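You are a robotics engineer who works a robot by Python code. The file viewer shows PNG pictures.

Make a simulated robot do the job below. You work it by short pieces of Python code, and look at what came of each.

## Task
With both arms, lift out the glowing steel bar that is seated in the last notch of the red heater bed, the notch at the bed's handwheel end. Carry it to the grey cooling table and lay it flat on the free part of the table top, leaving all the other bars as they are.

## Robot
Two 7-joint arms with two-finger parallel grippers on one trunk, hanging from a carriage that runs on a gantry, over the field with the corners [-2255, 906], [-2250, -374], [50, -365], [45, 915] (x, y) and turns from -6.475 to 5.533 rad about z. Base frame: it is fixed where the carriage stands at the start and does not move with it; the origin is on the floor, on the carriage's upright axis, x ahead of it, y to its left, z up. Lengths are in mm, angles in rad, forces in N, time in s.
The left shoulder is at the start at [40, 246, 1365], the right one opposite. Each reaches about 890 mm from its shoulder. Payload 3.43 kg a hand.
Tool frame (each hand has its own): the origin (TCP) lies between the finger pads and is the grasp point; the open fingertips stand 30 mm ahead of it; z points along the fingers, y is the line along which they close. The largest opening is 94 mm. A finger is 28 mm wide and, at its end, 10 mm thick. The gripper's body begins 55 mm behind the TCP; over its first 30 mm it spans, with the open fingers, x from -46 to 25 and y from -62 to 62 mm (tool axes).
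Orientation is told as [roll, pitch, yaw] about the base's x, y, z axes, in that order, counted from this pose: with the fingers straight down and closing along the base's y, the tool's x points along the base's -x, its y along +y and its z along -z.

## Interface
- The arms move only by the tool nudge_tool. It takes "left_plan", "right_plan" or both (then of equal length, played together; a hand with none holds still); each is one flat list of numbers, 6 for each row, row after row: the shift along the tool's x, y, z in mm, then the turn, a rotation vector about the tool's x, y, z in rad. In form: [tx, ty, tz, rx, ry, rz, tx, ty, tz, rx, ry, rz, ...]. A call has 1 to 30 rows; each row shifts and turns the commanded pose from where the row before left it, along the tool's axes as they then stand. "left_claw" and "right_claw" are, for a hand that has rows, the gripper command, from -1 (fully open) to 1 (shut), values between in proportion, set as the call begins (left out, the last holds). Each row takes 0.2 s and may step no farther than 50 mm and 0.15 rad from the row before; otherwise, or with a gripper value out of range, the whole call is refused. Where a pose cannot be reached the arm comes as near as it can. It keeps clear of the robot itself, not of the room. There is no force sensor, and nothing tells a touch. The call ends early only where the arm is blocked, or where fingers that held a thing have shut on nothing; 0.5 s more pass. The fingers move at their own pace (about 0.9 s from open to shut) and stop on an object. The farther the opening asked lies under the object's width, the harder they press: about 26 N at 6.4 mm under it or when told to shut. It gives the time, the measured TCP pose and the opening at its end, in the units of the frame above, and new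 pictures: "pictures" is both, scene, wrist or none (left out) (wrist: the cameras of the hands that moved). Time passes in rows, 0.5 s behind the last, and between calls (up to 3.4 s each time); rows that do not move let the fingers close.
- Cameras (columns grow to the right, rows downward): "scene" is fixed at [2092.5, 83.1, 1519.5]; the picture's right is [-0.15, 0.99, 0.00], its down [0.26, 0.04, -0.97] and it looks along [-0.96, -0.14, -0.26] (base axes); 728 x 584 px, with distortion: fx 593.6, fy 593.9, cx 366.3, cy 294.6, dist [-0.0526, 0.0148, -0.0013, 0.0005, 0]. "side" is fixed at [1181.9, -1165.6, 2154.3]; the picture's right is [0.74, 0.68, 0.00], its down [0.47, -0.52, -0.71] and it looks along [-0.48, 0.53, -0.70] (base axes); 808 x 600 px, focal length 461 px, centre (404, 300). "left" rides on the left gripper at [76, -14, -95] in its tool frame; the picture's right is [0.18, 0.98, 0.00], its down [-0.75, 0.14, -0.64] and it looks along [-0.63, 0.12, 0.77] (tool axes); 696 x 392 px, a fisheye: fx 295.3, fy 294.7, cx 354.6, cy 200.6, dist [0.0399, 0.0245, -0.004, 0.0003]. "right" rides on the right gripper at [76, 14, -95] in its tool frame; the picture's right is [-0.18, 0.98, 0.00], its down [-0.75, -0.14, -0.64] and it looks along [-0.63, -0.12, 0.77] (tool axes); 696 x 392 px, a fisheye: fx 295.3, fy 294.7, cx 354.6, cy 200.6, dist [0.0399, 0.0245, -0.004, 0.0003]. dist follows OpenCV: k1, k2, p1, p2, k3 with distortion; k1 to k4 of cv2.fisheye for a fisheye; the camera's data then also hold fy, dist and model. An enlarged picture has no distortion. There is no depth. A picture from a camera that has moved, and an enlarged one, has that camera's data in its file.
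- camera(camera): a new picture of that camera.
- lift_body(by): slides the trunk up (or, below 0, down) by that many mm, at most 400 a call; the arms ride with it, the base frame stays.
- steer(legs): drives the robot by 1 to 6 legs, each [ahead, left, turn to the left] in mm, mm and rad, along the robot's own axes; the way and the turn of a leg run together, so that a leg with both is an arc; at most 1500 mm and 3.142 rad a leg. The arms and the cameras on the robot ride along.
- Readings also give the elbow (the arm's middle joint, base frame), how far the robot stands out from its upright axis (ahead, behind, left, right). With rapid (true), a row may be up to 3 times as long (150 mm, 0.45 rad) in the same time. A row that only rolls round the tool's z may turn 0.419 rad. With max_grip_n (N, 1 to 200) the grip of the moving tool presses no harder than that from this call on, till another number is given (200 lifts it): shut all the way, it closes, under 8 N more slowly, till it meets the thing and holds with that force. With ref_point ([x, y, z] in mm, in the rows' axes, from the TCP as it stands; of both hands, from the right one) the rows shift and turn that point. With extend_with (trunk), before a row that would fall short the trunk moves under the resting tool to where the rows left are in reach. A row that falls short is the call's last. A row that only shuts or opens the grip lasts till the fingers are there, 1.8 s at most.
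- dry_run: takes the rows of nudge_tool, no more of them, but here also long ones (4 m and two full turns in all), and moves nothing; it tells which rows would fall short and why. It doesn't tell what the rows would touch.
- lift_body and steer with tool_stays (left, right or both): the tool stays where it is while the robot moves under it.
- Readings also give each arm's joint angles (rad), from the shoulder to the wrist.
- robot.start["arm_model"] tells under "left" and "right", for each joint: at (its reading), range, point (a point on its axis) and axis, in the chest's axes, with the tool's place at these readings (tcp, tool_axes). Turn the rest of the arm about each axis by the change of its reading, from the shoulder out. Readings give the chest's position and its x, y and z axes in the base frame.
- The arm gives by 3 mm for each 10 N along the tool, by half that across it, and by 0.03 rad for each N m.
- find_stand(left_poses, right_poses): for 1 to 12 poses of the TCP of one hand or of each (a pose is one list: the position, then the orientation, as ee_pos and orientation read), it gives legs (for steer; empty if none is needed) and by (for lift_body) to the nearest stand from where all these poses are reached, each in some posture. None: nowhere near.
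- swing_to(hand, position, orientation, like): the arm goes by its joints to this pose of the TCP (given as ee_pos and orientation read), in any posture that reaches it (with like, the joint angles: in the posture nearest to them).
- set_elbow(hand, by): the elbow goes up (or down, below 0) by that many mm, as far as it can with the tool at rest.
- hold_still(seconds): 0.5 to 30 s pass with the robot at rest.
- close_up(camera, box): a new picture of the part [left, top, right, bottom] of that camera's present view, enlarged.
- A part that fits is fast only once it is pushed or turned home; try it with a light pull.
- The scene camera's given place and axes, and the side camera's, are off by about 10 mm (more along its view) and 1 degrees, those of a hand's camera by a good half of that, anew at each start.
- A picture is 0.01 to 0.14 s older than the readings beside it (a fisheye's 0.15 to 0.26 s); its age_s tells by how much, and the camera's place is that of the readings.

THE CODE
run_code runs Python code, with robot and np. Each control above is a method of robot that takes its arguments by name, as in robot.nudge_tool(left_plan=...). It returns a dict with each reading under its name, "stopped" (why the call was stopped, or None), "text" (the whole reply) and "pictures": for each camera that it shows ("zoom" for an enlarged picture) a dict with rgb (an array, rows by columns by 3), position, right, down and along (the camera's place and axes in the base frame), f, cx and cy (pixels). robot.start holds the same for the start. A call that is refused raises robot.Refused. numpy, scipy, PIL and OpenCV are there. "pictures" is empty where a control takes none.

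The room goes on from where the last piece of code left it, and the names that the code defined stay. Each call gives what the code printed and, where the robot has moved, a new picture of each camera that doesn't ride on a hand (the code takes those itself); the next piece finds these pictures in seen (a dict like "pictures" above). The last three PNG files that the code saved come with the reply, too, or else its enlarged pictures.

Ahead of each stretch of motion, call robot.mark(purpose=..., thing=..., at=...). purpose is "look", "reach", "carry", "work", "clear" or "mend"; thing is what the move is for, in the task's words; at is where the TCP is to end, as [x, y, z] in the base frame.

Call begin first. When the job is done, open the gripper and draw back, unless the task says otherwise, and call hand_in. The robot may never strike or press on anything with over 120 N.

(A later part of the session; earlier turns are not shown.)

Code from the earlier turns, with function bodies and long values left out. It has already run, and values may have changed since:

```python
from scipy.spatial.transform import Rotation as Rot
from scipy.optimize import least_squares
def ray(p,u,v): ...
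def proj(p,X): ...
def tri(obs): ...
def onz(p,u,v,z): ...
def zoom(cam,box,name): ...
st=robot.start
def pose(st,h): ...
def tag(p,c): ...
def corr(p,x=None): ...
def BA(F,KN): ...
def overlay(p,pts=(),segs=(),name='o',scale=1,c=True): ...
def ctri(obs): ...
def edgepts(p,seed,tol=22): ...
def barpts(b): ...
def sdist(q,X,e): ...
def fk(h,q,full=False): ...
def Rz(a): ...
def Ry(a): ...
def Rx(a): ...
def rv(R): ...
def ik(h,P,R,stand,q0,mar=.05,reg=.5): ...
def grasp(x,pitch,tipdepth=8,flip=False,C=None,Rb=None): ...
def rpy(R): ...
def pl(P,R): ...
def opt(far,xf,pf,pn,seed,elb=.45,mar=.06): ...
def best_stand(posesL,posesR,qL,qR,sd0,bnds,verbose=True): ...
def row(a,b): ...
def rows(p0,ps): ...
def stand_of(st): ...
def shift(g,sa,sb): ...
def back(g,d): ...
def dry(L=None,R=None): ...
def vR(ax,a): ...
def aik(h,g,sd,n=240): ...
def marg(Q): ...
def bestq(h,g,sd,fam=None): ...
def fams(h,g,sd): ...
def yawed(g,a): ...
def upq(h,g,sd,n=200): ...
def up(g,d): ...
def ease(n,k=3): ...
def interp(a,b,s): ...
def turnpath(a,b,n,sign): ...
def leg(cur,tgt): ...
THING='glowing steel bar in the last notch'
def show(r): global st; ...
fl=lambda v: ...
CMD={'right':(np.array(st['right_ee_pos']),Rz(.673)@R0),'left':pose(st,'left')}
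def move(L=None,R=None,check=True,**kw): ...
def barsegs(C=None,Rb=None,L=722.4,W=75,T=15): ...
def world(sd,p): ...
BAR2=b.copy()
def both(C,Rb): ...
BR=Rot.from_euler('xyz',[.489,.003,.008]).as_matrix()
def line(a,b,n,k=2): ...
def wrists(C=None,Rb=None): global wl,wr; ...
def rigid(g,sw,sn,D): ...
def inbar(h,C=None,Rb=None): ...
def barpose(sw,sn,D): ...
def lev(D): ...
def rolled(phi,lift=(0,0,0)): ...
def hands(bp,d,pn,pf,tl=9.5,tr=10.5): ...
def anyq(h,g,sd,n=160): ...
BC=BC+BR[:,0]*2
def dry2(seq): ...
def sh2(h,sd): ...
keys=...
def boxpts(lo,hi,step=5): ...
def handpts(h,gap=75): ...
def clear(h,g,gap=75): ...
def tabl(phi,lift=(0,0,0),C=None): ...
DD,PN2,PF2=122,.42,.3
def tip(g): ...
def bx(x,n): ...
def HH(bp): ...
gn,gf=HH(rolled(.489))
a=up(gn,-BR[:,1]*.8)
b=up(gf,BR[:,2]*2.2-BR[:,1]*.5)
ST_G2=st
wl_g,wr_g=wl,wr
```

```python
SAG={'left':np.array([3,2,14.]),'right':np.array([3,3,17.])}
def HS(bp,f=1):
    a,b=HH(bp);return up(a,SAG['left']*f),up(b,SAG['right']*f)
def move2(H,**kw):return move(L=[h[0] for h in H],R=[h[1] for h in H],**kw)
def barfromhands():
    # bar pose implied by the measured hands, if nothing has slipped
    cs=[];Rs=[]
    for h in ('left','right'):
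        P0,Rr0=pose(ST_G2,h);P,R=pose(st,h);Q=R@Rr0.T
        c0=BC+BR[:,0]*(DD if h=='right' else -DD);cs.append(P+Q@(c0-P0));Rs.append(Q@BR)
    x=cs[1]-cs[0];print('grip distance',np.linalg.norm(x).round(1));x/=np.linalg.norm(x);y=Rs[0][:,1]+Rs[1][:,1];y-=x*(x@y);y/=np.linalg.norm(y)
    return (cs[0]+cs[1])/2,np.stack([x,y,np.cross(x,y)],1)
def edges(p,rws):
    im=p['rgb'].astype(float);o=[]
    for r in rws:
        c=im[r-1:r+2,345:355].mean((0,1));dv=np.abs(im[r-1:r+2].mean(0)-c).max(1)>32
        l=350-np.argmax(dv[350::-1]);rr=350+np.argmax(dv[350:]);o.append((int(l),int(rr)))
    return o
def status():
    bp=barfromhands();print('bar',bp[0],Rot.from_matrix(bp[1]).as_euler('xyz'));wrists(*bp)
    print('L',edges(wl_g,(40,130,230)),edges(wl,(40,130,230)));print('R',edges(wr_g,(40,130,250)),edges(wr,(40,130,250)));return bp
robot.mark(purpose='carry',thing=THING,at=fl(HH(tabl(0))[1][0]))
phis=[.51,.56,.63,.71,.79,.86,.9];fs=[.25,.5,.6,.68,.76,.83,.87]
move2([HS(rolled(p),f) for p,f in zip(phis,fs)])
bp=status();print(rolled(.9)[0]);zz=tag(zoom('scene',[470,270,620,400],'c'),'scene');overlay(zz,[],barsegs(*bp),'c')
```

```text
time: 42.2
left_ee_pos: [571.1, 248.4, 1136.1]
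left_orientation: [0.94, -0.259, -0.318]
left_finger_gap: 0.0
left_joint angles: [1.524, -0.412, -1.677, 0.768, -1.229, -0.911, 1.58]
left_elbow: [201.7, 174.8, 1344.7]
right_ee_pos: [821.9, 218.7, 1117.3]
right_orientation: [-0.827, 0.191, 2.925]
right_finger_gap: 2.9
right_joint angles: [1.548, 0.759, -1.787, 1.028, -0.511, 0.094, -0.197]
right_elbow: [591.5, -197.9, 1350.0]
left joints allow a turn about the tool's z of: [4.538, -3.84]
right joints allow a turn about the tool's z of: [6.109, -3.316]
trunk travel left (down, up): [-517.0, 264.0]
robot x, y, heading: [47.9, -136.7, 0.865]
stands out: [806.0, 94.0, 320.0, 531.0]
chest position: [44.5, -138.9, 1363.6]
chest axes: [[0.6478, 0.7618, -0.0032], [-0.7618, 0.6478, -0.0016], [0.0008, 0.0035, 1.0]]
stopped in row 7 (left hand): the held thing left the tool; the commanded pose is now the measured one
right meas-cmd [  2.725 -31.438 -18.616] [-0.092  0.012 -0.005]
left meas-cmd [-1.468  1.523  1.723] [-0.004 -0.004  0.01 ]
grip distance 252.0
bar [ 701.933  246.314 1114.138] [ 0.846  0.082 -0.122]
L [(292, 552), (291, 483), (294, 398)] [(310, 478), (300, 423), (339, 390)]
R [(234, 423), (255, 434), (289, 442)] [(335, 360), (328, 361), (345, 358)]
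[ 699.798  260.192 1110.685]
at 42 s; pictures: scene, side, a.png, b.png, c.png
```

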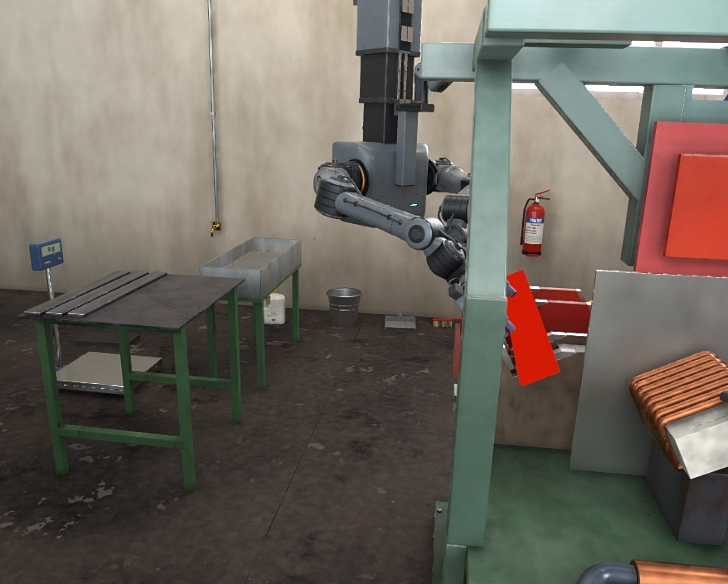

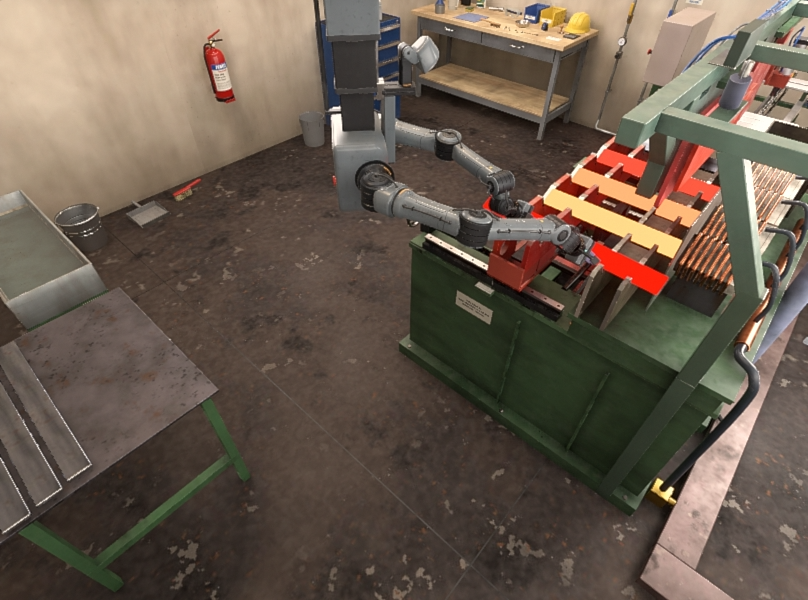

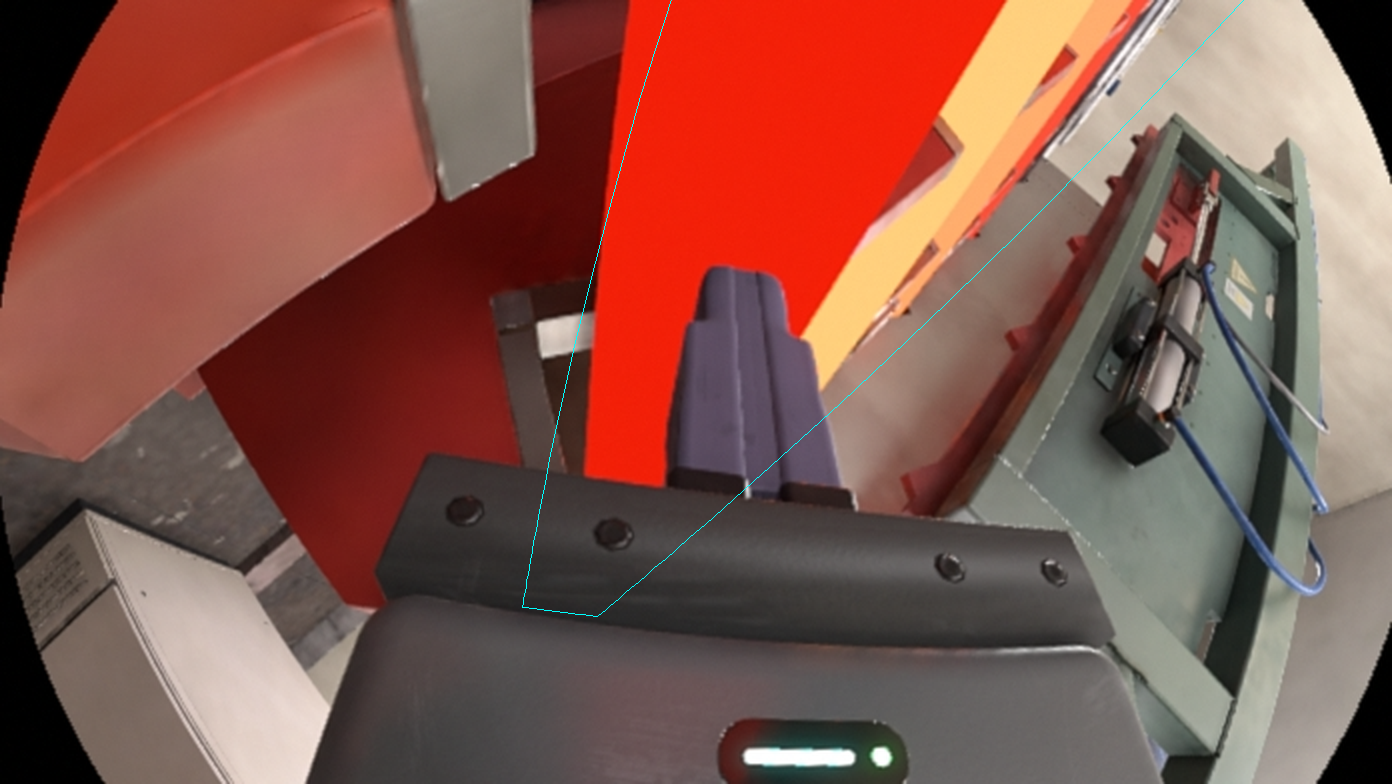

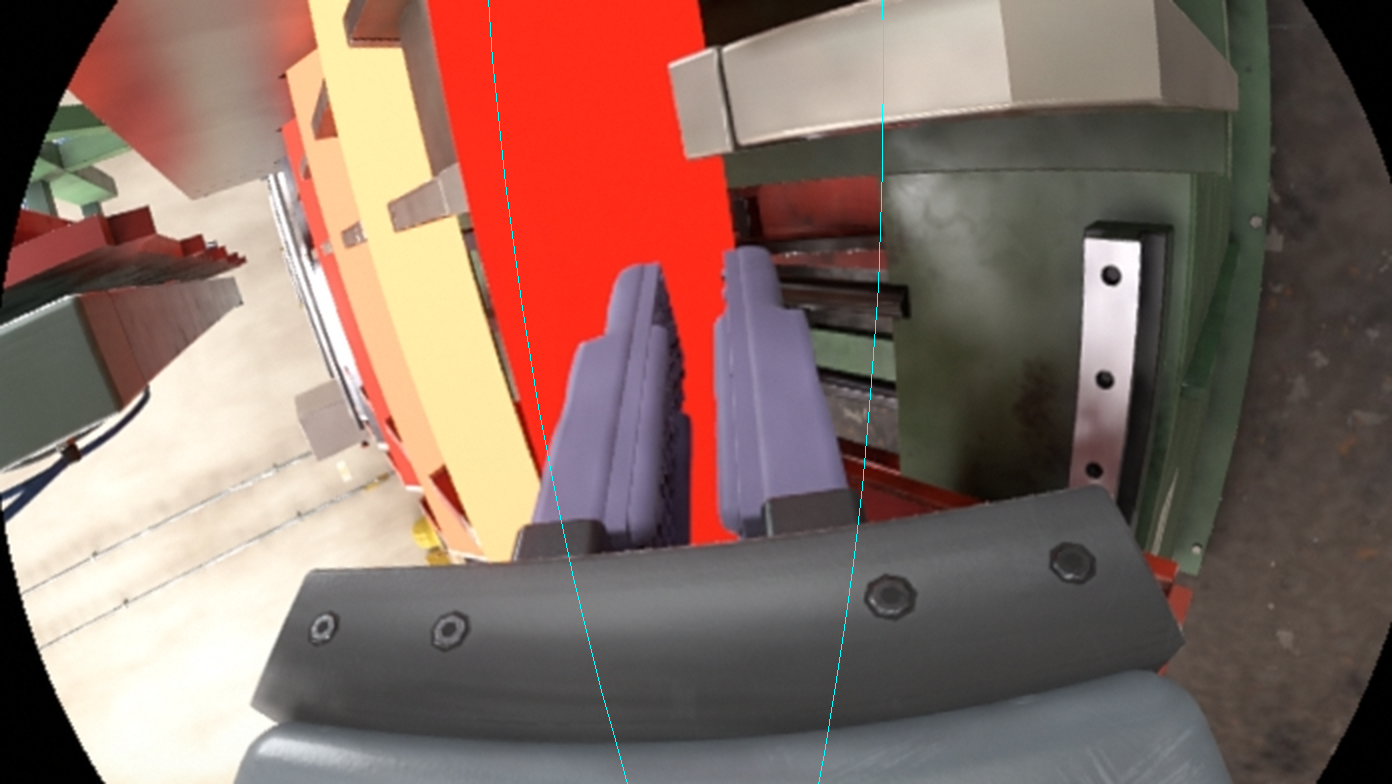

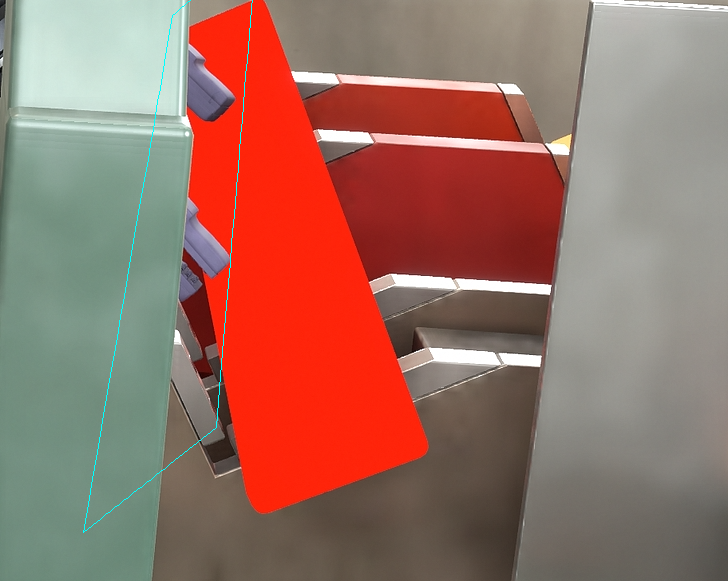

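```python
ST_FAIL=st
robot.mark(purpose='mend',thing=THING,at=fl(st['right_ee_pos']))
show(robot.hold_still(seconds=.5))
wrists()
zs3=tag(zoom('scene',[480,260,620,400],'c'),'scene');zd3=tag(zoom('side',[560,220,690,316],'d'),'side')
En=[(corr(zs3),edgepts(zs3,tuple(proj(corr(zs3),[1000,280,1110])[0].astype(int)),28)[::3]),(corr(zd3),edgepts(zd3,tuple(proj(corr(zd3),[1020,275,1108])[0].astype(int)),28)[::3]),(corr(wl),edgepts(wl,(380,60),28)[::2]),(corr(wr),edgepts(wr,(280,60),28)[::2])]
def bar_uvy(v):
    Rb=BR@Rz(v[2]);return np.r_[BC+BR@[v[0],v[1],0],Rot.from_matrix(Rb).as_euler('xyz'),BAR2[6:]]
v=np.array([2,12,-.02])
for fs,th in [(8,40),(3,12),(1.5,5)]:
    EE=[(q,e[np.abs(sdist(q,barpts(bar_uvy(v)),e)+1)<th]) for q,e in En[:2]]
    s=least_squares(lambda v:np.concatenate([sdist(q,barpts(bar_uvy(v)),e)+1 for q,e in EE]),v,loss='cauchy',f_scale=fs,x_scale=[1,1,.003]);v=s.x;print(v,[len(e) for q,e in EE])
BPN=(BC+BR@[0,v[1],0],BR@Rz(v[2]))
wrists(*BPN);overlay(zs3,[],barsegs(*BPN),'c')
```

```text
time: 42.8
left_ee_pos: [573.0, 247.6, 1137.3]
left_orientation: [0.94, -0.259, -0.32]
left_finger_gap: 0.0
left_joint angles: [1.524, -0.412, -1.676, 0.77, -1.23, -0.909, 1.581]
left_elbow: [202.1, 176.5, 1348.9]
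right_ee_pos: [822.3, 228.6, 1127.6]
right_orientation: [-0.859, 0.187, 2.922]
right_finger_gap: 0.0
right_joint angles: [1.546, 0.754, -1.777, 1.026, -0.49, 0.094, -0.194]
right_elbow: [589.6, -195.2, 1351.5]
trunk travel left (down, up): [-517.0, 264.0]
robot x, y, heading: [47.9, -136.8, 0.865]
stands out: [813.0, 94.0, 321.0, 528.0]
chest position: [44.0, -136.6, 1363.8]
chest axes: [[0.6476, 0.762, -0.0009], [-0.762, 0.6476, -0.001], [-0.0002, 0.0014, 1.0]]
[ 5.946  1.121 -0.002] [348, 413]
[ 6.151  0.467 -0.   ] [283, 327]
[ 6.535  0.41  -0.   ] [275, 315]
at 43 s; pictures: scene, side, a.png, b.png, c.png
```

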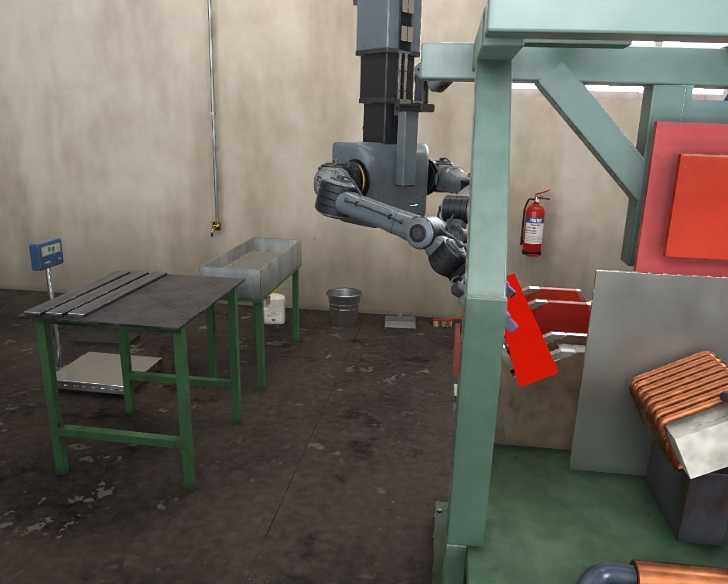

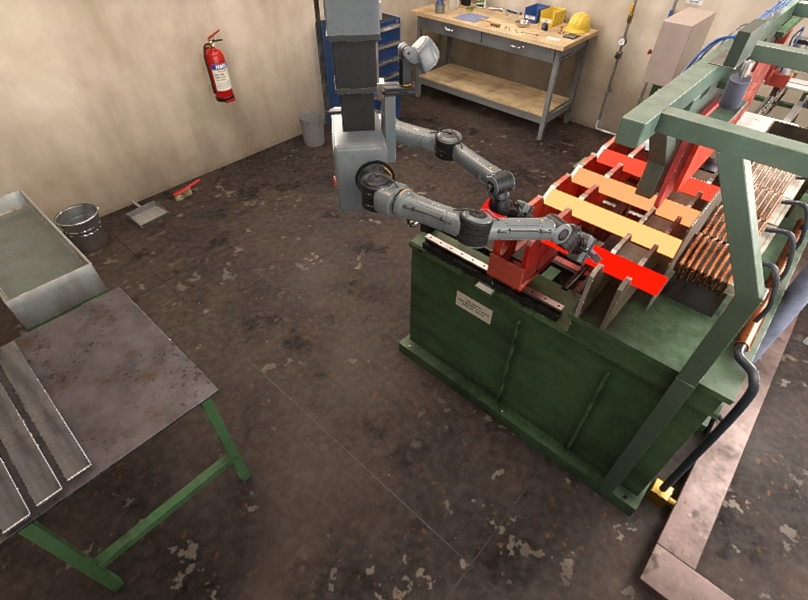

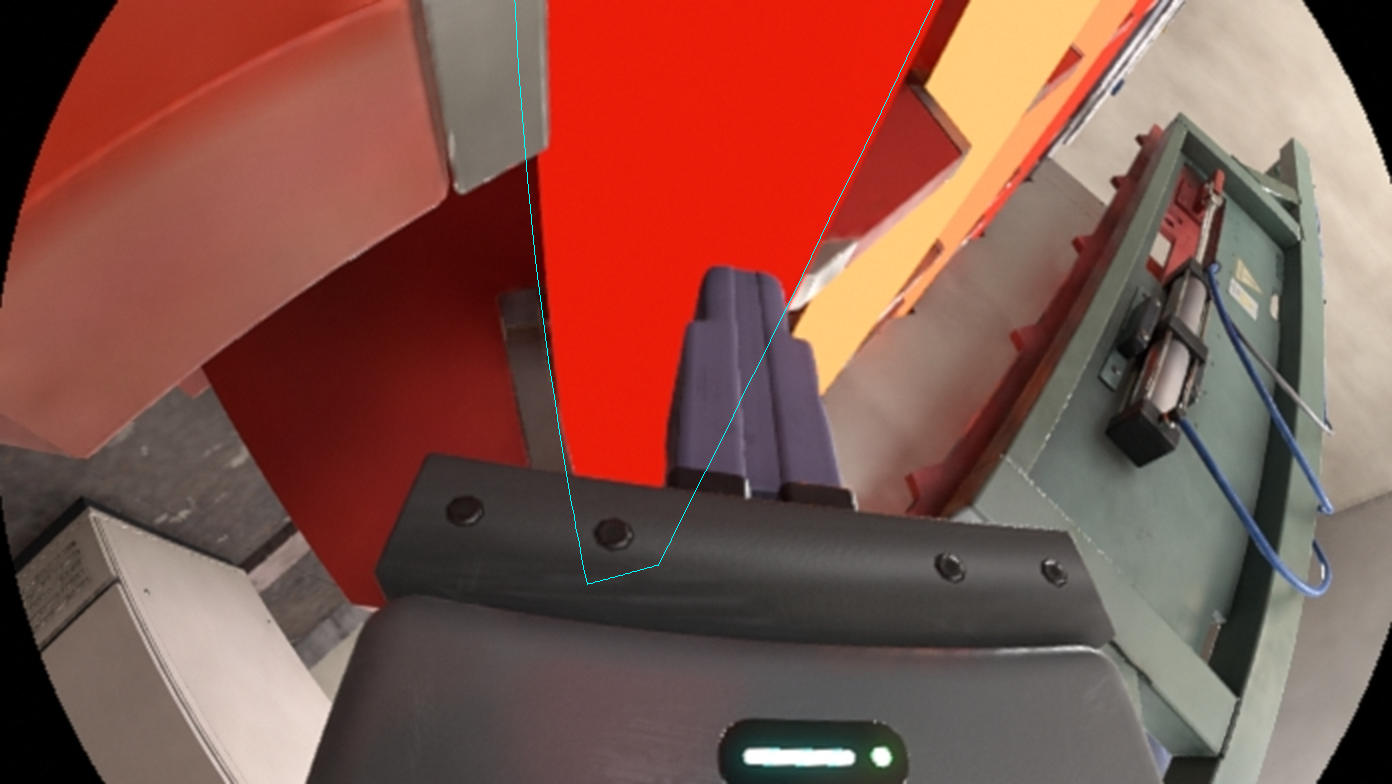

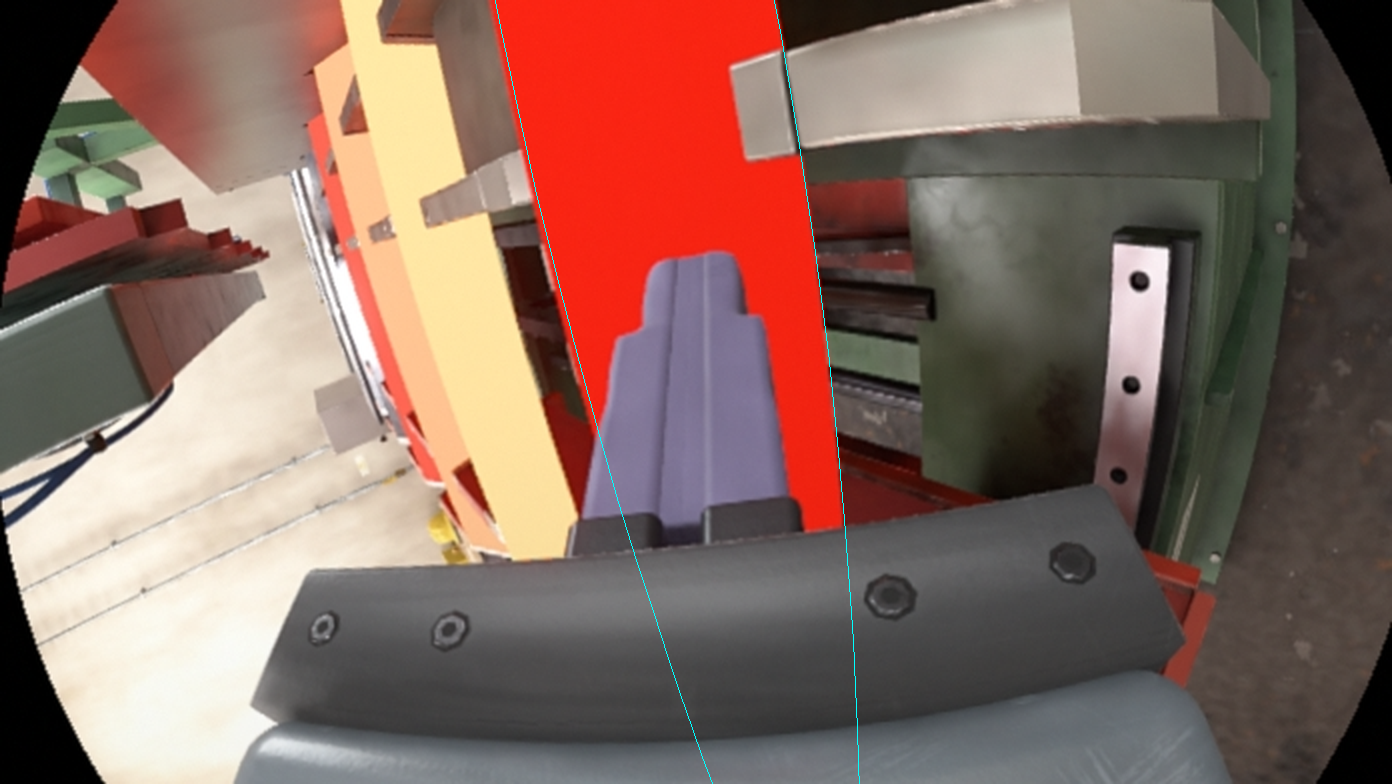

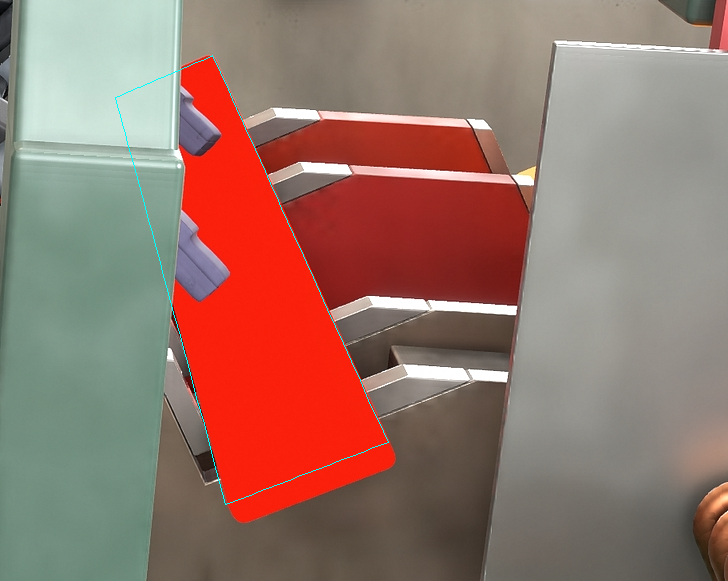

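```python
def handpts(h,gap=75):
    o={};g=gap/2
    o['finger']=np.concatenate([boxpts((-14,g,0),(14,g+10,30))*[1,s,1] for s in(1,-1)]+[boxpts((-16,g,-78),(16,g+16,5))*[1,s,1] for s in(1,-1)])
    o['body']=np.r_[boxpts((-25,-50,-105),(25,50,-55)),boxpts((-46,-17,-98),(-25,17,-58))]
    s=-1 if h=='left' else 1
    Rc=np.array([[-.18*s,.98,0],[-.75,-.14*s,-.64],[-.63,-.12*s,.77]])
    o['camera']=boxpts((-15,-15,-28),(15,15,0))@Rc+[76,14*s,-95]
    w=boxpts((-38,-38,-230),(38,38,-105),6);w=w[np.hypot(w[:,0],w[:,1])<39]
    o['wrist']=np.r_[w,boxpts((30,-8+7*s,-122),(80,8+7*s,-106))]
    return o
def tipped(phi,lift=(0,0,0)):
    a=phi-.489
    w=-30*(1-np.cos(a));n=.5*(30*np.sin(a)+37.5*np.sin(a)-7.5*(1-np.cos(a)))
    return BC+BR@[0,w,n]+np.array(lift,float),BR@Rx(a)
for d in (118,124):
    for pn in (.42,.5,.56):
        print(d,pn,[list(clear('left',hands(tipped(p),d,pn,.3,8.5)[0]).values()) for p in (1.1,1.2,1.3,1.4)])
print([list(clear('right',hands(tipped(p),122,.5,.3)[1]).values()) for p in (1.1,1.3,1.5)])
SD=stand_of(st)
for h in CMD:CMD[h]=pose(st,h)
keys=[tipped(.489),tipped(.8),tipped(1.05),tipped(1.28),tipped(1.45,(0,5,30)),tipped(1.52,(0,10,60)),tipped(1.52,(0,10,110))]
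for d,pn,pf in [(122,.5,.3),(122,.5,.25)]:
  for sdt in [(-130,-362,-1.55,1120),(-80,-362,-1.55,1100)]:
    K=list(keys);car=shift(tabl(1.52,(0,30,70)),sdt,SD)
    K+=[interp(K[-1],car,s) for s in (.33,.66,1)]+[shift(tabl(p),sdt,SD) for p in (1.0,.7,.35,0)]
    H=[hands(k,d,pn,pf,8.5,11) for k in K]
    print(d,pn,pf,sdt,dry2([(back(H[0][0],35),back(H[0][1],35))]+H)[:400])
```

```text
118 0.42 [[10, 15, 8, 21], [10, 13, 6, 14], [10, 13, 4, 11], [10, 12, 3, 8]]
118 0.5 [[9, 6, 11, 18], [9, 4, 9, 11], [9, 3, 9, 6], [9, 3, 9, 4]]
118 0.56 [[9, 0, 14, 14], [9, 0, 14, 10], [9, 0, 14, 4], [9, 0, 14, 1]]
124 0.42 [[16, 10, 13, 22], [16, 8, 11, 16], [16, 7, 9, 13], [16, 7, 9, 10]]
124 0.5 [[15, 2, 16, 19], [15, 0, 15, 13], [15, 0, 15, 9], [15, 0, 15, 6]]
124 0.56 [[11, 0, 20, 14], [11, 0, 20, 10], [11, 0, 20, 6], [11, 0, 20, 2]]
[[24, 99, 40, 99], [24, 99, 30, 51], [24, 99, 28, 44]]
122 0.5 0.3 (-130, -362, -1.55, 1120) every row is in reach
122 0.5 0.3 (-80, -362, -1.55, 1100) every row is in reach
122 0.5 0.25 (-130, -362, -1.55, 1120) every row is in reach
122 0.5 0.25 (-80, -362, -1.55, 1100) every row is in reach
at 43 s; pictures: scene, side
```

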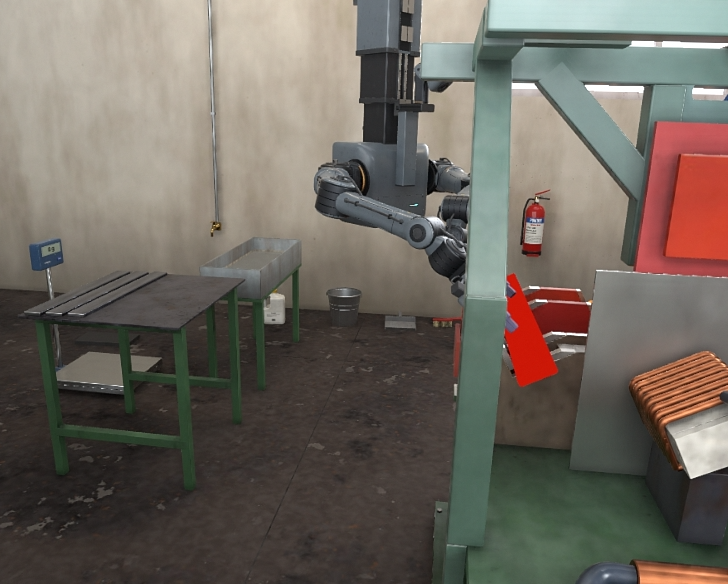

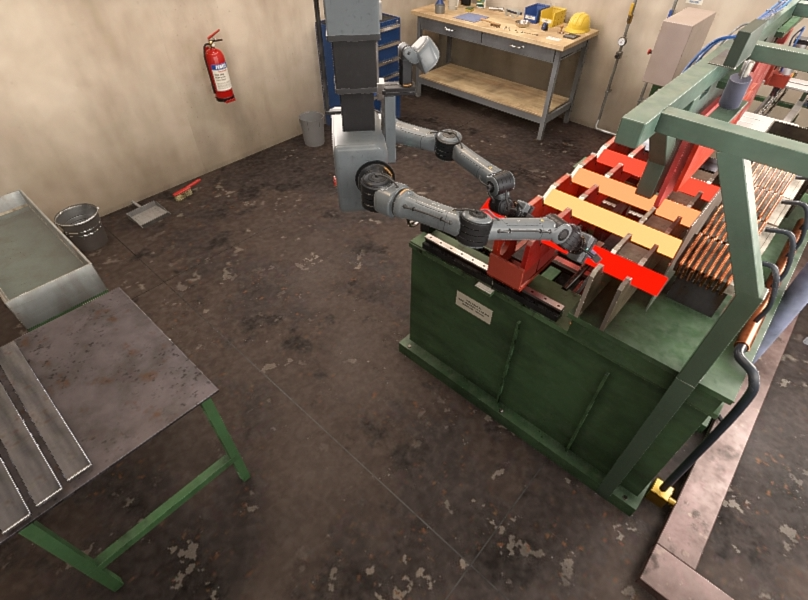

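```python
gn,gf=HH(tipped(.489))
def regrip(h,g):
    a=CMD[h];m=back(g,44);o=[]
    for s,sr in zip((.45,.8,.95,1,1),(.12,.37,.63,.88,1)):
        R=interp(a,m,sr)[1];t=tip(a)+(tip(m)-tip(a))*s;o.append((t-R[:,2]*30,R))
    return o+line(m,g,5,2)
L_,R_=regrip('left',gn),regrip('right',gf)
print([min(clear('left',g,94).values()) for g in L_],[min(clear('right',g,94).values()) for g in R_])
robot.mark(purpose='mend',thing=THING,at=fl(gf[0]))
move(L=L_,R=R_,left_claw=-1,right_claw=-1)
print(inbar('left'),inbar('right'))
print(dry2([HH(k) for k in keys]))
```

```text
[19, 23, 27, 30, 31, 29, 25, 19, 15, 13] [26, 99, 99, 99, 99, 99, 99, 27, 25, 23]
time: 45.8
left_ee_pos: [570.0, 258.6, 1115.8]
left_orientation: [0.527, -0.361, -0.201]
left_finger_gap: 93.5
left_joint angles: [1.477, -0.278, -1.466, 0.78, -1.189, -0.668, 1.484]
left_elbow: [181.6, 215.2, 1337.0]
right_ee_pos: [813.9, 264.4, 1108.9]
right_orientation: [-0.514, 0.254, 3.002]
right_finger_gap: 94.0
right_joint angles: [1.593, 0.311, -1.974, 0.436, -0.817, 0.304, -0.281]
right_elbow: [531.7, -60.6, 1358.6]
left joints allow a turn about the tool's z of: [5.061, -3.491]
right joints allow a turn about the tool's z of: [3.491, -3.142]
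trunk travel left (down, up): [-517.0, 264.0]
robot x, y, heading: [47.9, -136.9, 0.865]
stands out: [864.0, 94.0, 317.0, 433.0]
chest position: [46.3, -135.5, 1364.0]
chest axes: [[0.6479, 0.7617, 0.0], [-0.7617, 0.6479, -0.0001], [-0.0001, 0.0001, 1.0]]
right meas-cmd [-2.543  4.573 -4.145] [ 0.007  0.006 -0.002]
left meas-cmd [0.165 0.996 1.545] [ 0.001  0.004 -0.002]
[-117.659    1.579   -8.634] [122.874   2.266 -17.162]
every row is in reach
at 46 s; pictures: scene, side
```

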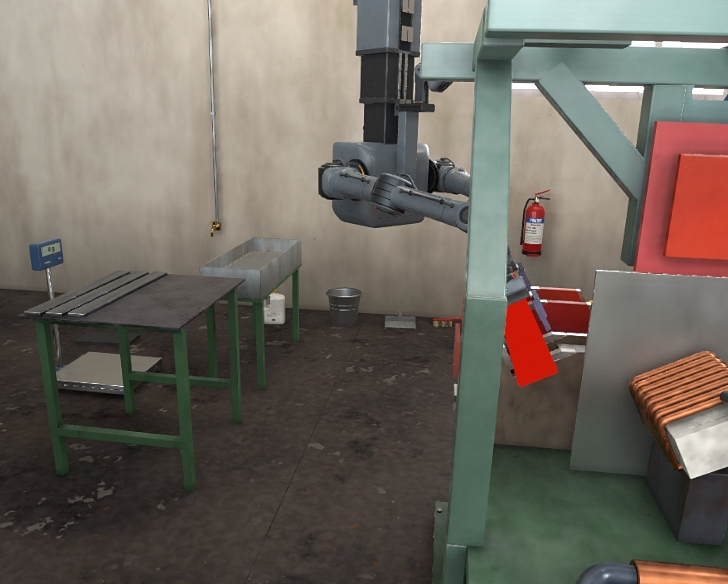

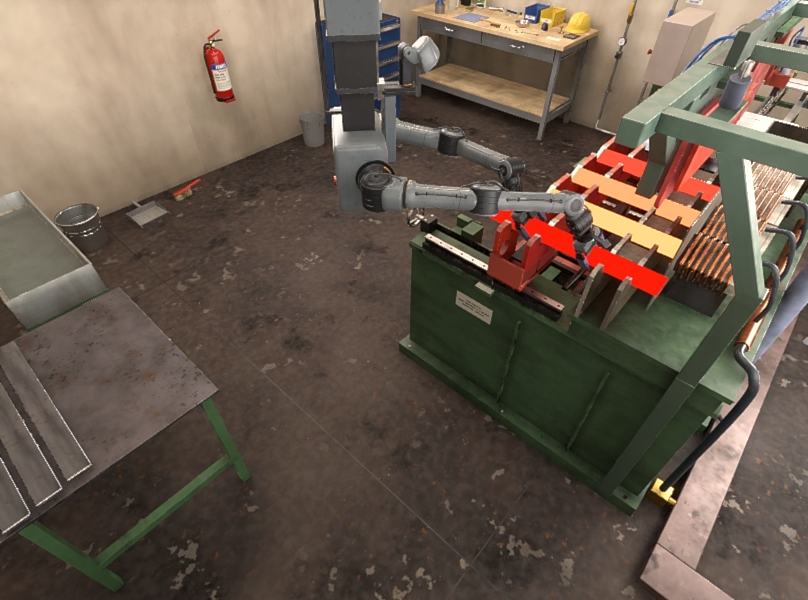

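```python
for h in CMD:CMD[h]=pose(st,h)
a=up(gn,-BR[:,2]*.5+BR[:,1]*.3);b=up(gf,BR[:,1]*.3)
move(L=[a]*4,R=[b]*4,left_claw=1,right_claw=1,max_grip_n=200,check=False)
print(inbar('left'),inbar('right'))
ST_G2=st
CMD['left'],CMD['right']=gn,gf
wrists();wl_g,wr_g=wl,wr;print(edges(wl,(40,130,230)),edges(wr,(40,130,250)))
```

```text
time: 47.4
left_ee_pos: [569.7, 257.9, 1115.1]
left_orientation: [0.531, -0.369, -0.205]
left_finger_gap: 75.0
left_joint angles: [1.473, -0.271, -1.468, 0.796, -1.183, -0.677, 1.491]
left_elbow: [180.6, 216.0, 1336.2]
right_ee_pos: [816.5, 260.8, 1111.8]
right_orientation: [-0.509, 0.264, 3.003]
right_finger_gap: 79.4
right_joint angles: [1.6, 0.325, -1.967, 0.457, -0.824, 0.286, -0.288]
right_elbow: [534.9, -65.6, 1359.9]
left joints allow a turn about the tool's z of: [5.061, -3.491]
right joints allow a turn about the tool's z of: [3.491, -3.142]
trunk travel left (down, up): [-517.0, 264.0]
robot x, y, heading: [47.9, -136.8, 0.865]
stands out: [858.0, 94.0, 317.0, 435.0]
chest position: [45.9, -135.7, 1364.0]
chest axes: [[0.6479, 0.7617, -0.0004], [-0.7617, 0.6479, 0.0001], [0.0003, 0.0002, 1.0]]
right meas-cmd [ 0.059  0.708 -1.386] [ 0.001 -0.003 -0.002]
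left meas-cmd [-0.13  -0.203  1.145] [ 0.003 -0.004 -0.005]
[-117.722    0.71    -8.817] [125.673   0.293 -12.822]
[(291, 553), (291, 484), (294, 398)] [(231, 425), (252, 436), (287, 443)]
at 47 s; pictures: scene, side, a.png, b.png
```

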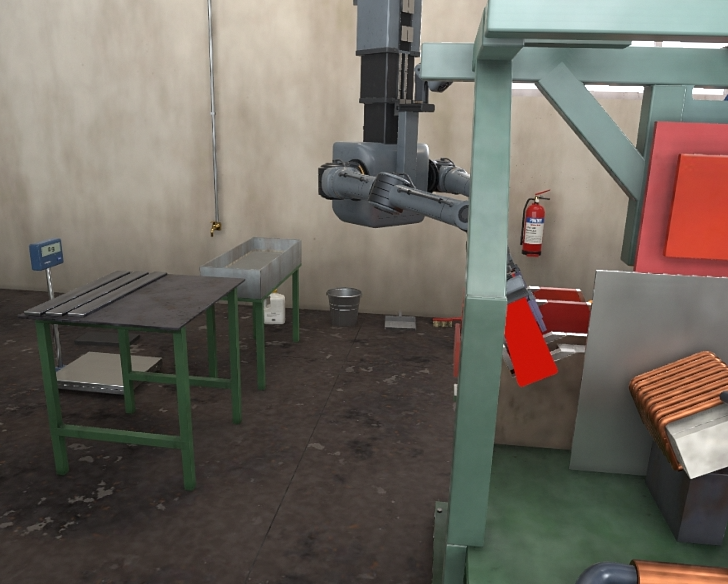

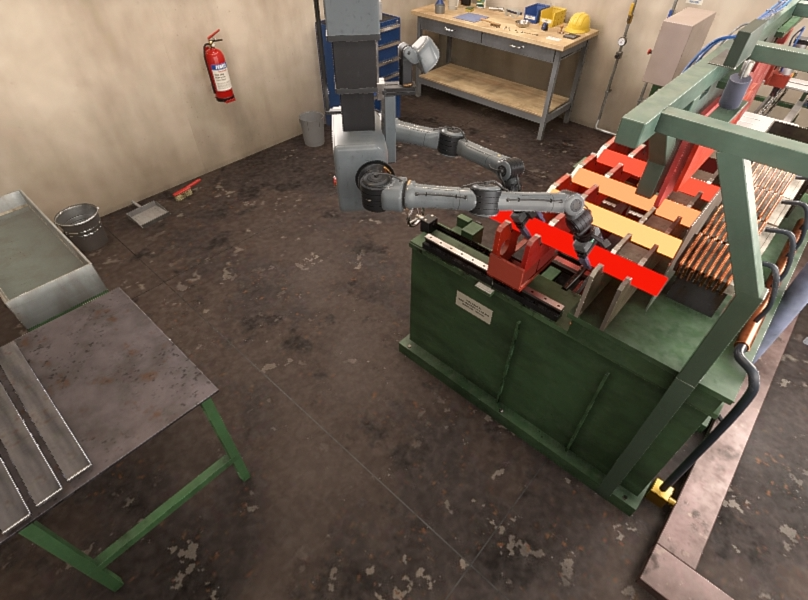

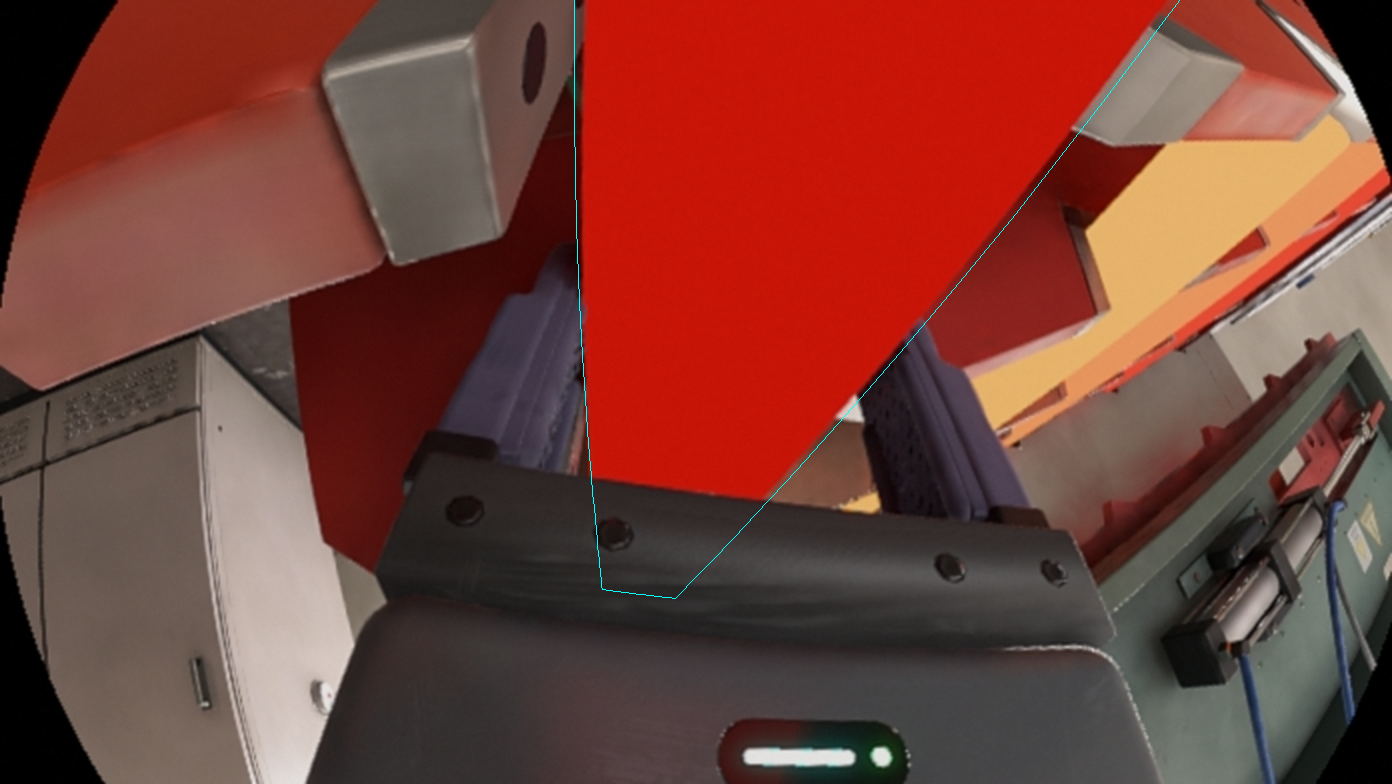

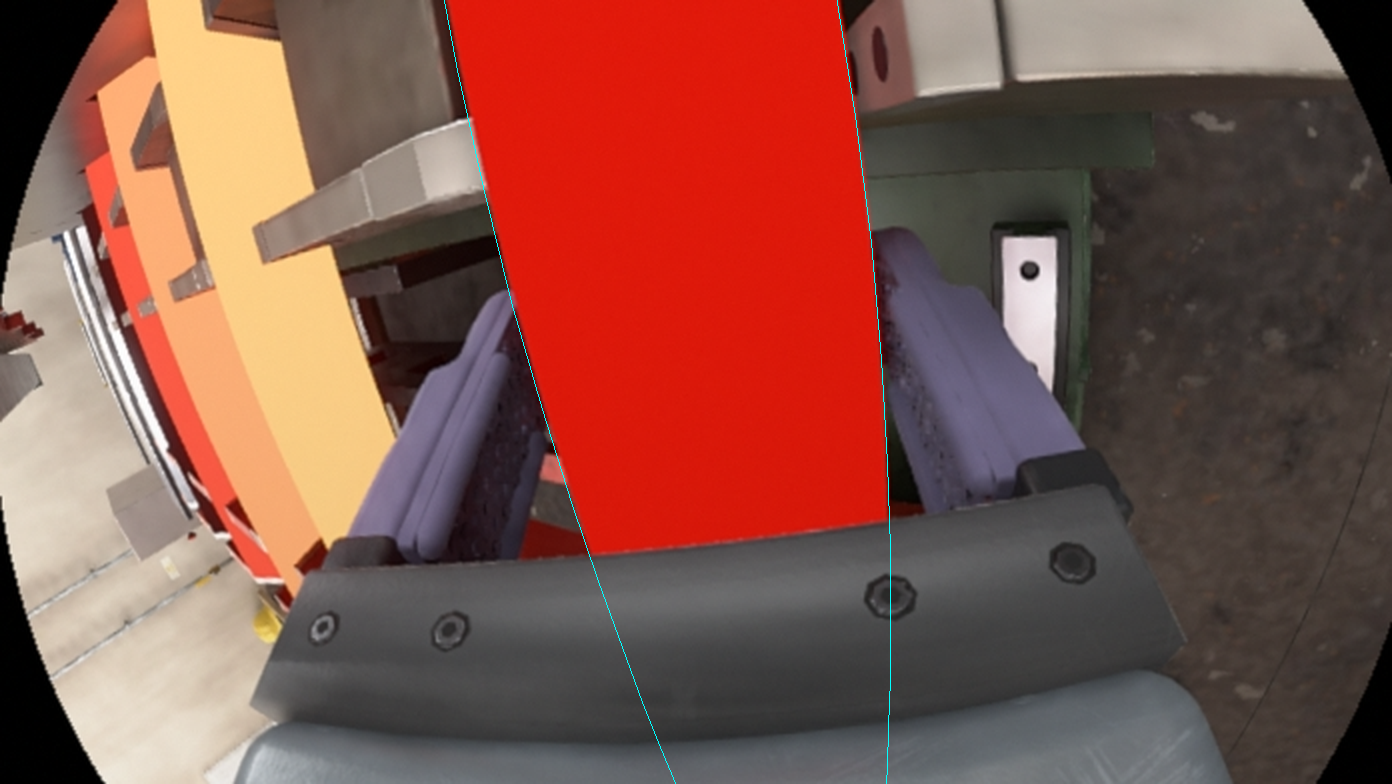

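```python
def HP(phi,press,f=0,lift=(0,0,0)):
    bp=tipped(phi,lift);a,b=HS(bp,f)
    bias=(-bp[1][:,1]*4+bp[1][:,2]*4*np.cos(phi)/np.cos(.489))*press
    return up(a,bias),up(b,bias+bp[1][:,2]*1.5)
robot.mark(purpose='carry',thing=THING,at=fl(HH(tabl(0))[1][0]))
move2([HP(p,k) for p,k in [(.5,.7),(.55,1),(.63,1),(.71,1),(.77,1),(.8,1)]])
bp=status();print(tipped(.8)[0]);zz=tag(zoom('scene',[470,260,620,400],'c'),'scene');overlay(zz,[],barsegs(*bp),'c')
```

```text
time: 49.1
left_ee_pos: [568.7, 247.9, 1117.6]
left_orientation: [0.857, -0.282, -0.308]
left_finger_gap: 75.9
left_joint angles: [1.477, -0.37, -1.62, 0.805, -1.201, -0.909, 1.548]
left_elbow: [192.4, 188.3, 1335.3]
right_ee_pos: [814.9, 248.2, 1118.3]
right_orientation: [-0.818, 0.206, 2.932]
right_finger_gap: 75.9
right_joint angles: [1.529, 0.681, -1.747, 0.948, -0.546, 0.082, -0.23]
right_elbow: [586.1, -171.3, 1347.0]
left joints allow a turn about the tool's z of: [4.712, -3.665]
right joints allow a turn about the tool's z of: [6.109, -3.316]
trunk travel left (down, up): [-517.0, 264.0]
robot x, y, heading: [47.9, -136.8, 0.865]
stands out: [845.0, 94.0, 321.0, 505.0]
chest position: [44.2, -135.8, 1362.4]
chest axes: [[0.6478, 0.7618, 0.0005], [-0.7618, 0.6478, 0.001], [0.0004, -0.0011, 1.0]]
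right meas-cmd [-1.691  4.836 -0.172] [-0.004 -0.001 -0.   ]
left meas-cmd [-1.272  5.815 -0.938] [ 0.013 -0.001 -0.003]
grip distance 243.4
bar [ 698.32   260.138 1105.667] [ 0.802 -0.011 -0.007]
L [(291, 553), (291, 484), (294, 398)] [(330, 511), (318, 453), (302, 382)]
R [(231, 425), (252, 436), (287, 443)] [(252, 398), (272, 430), (305, 438)]
[ 699.779  261.011 1106.352]
at 49 s; pictures: scene, side, a.png, b.png, c.png
```

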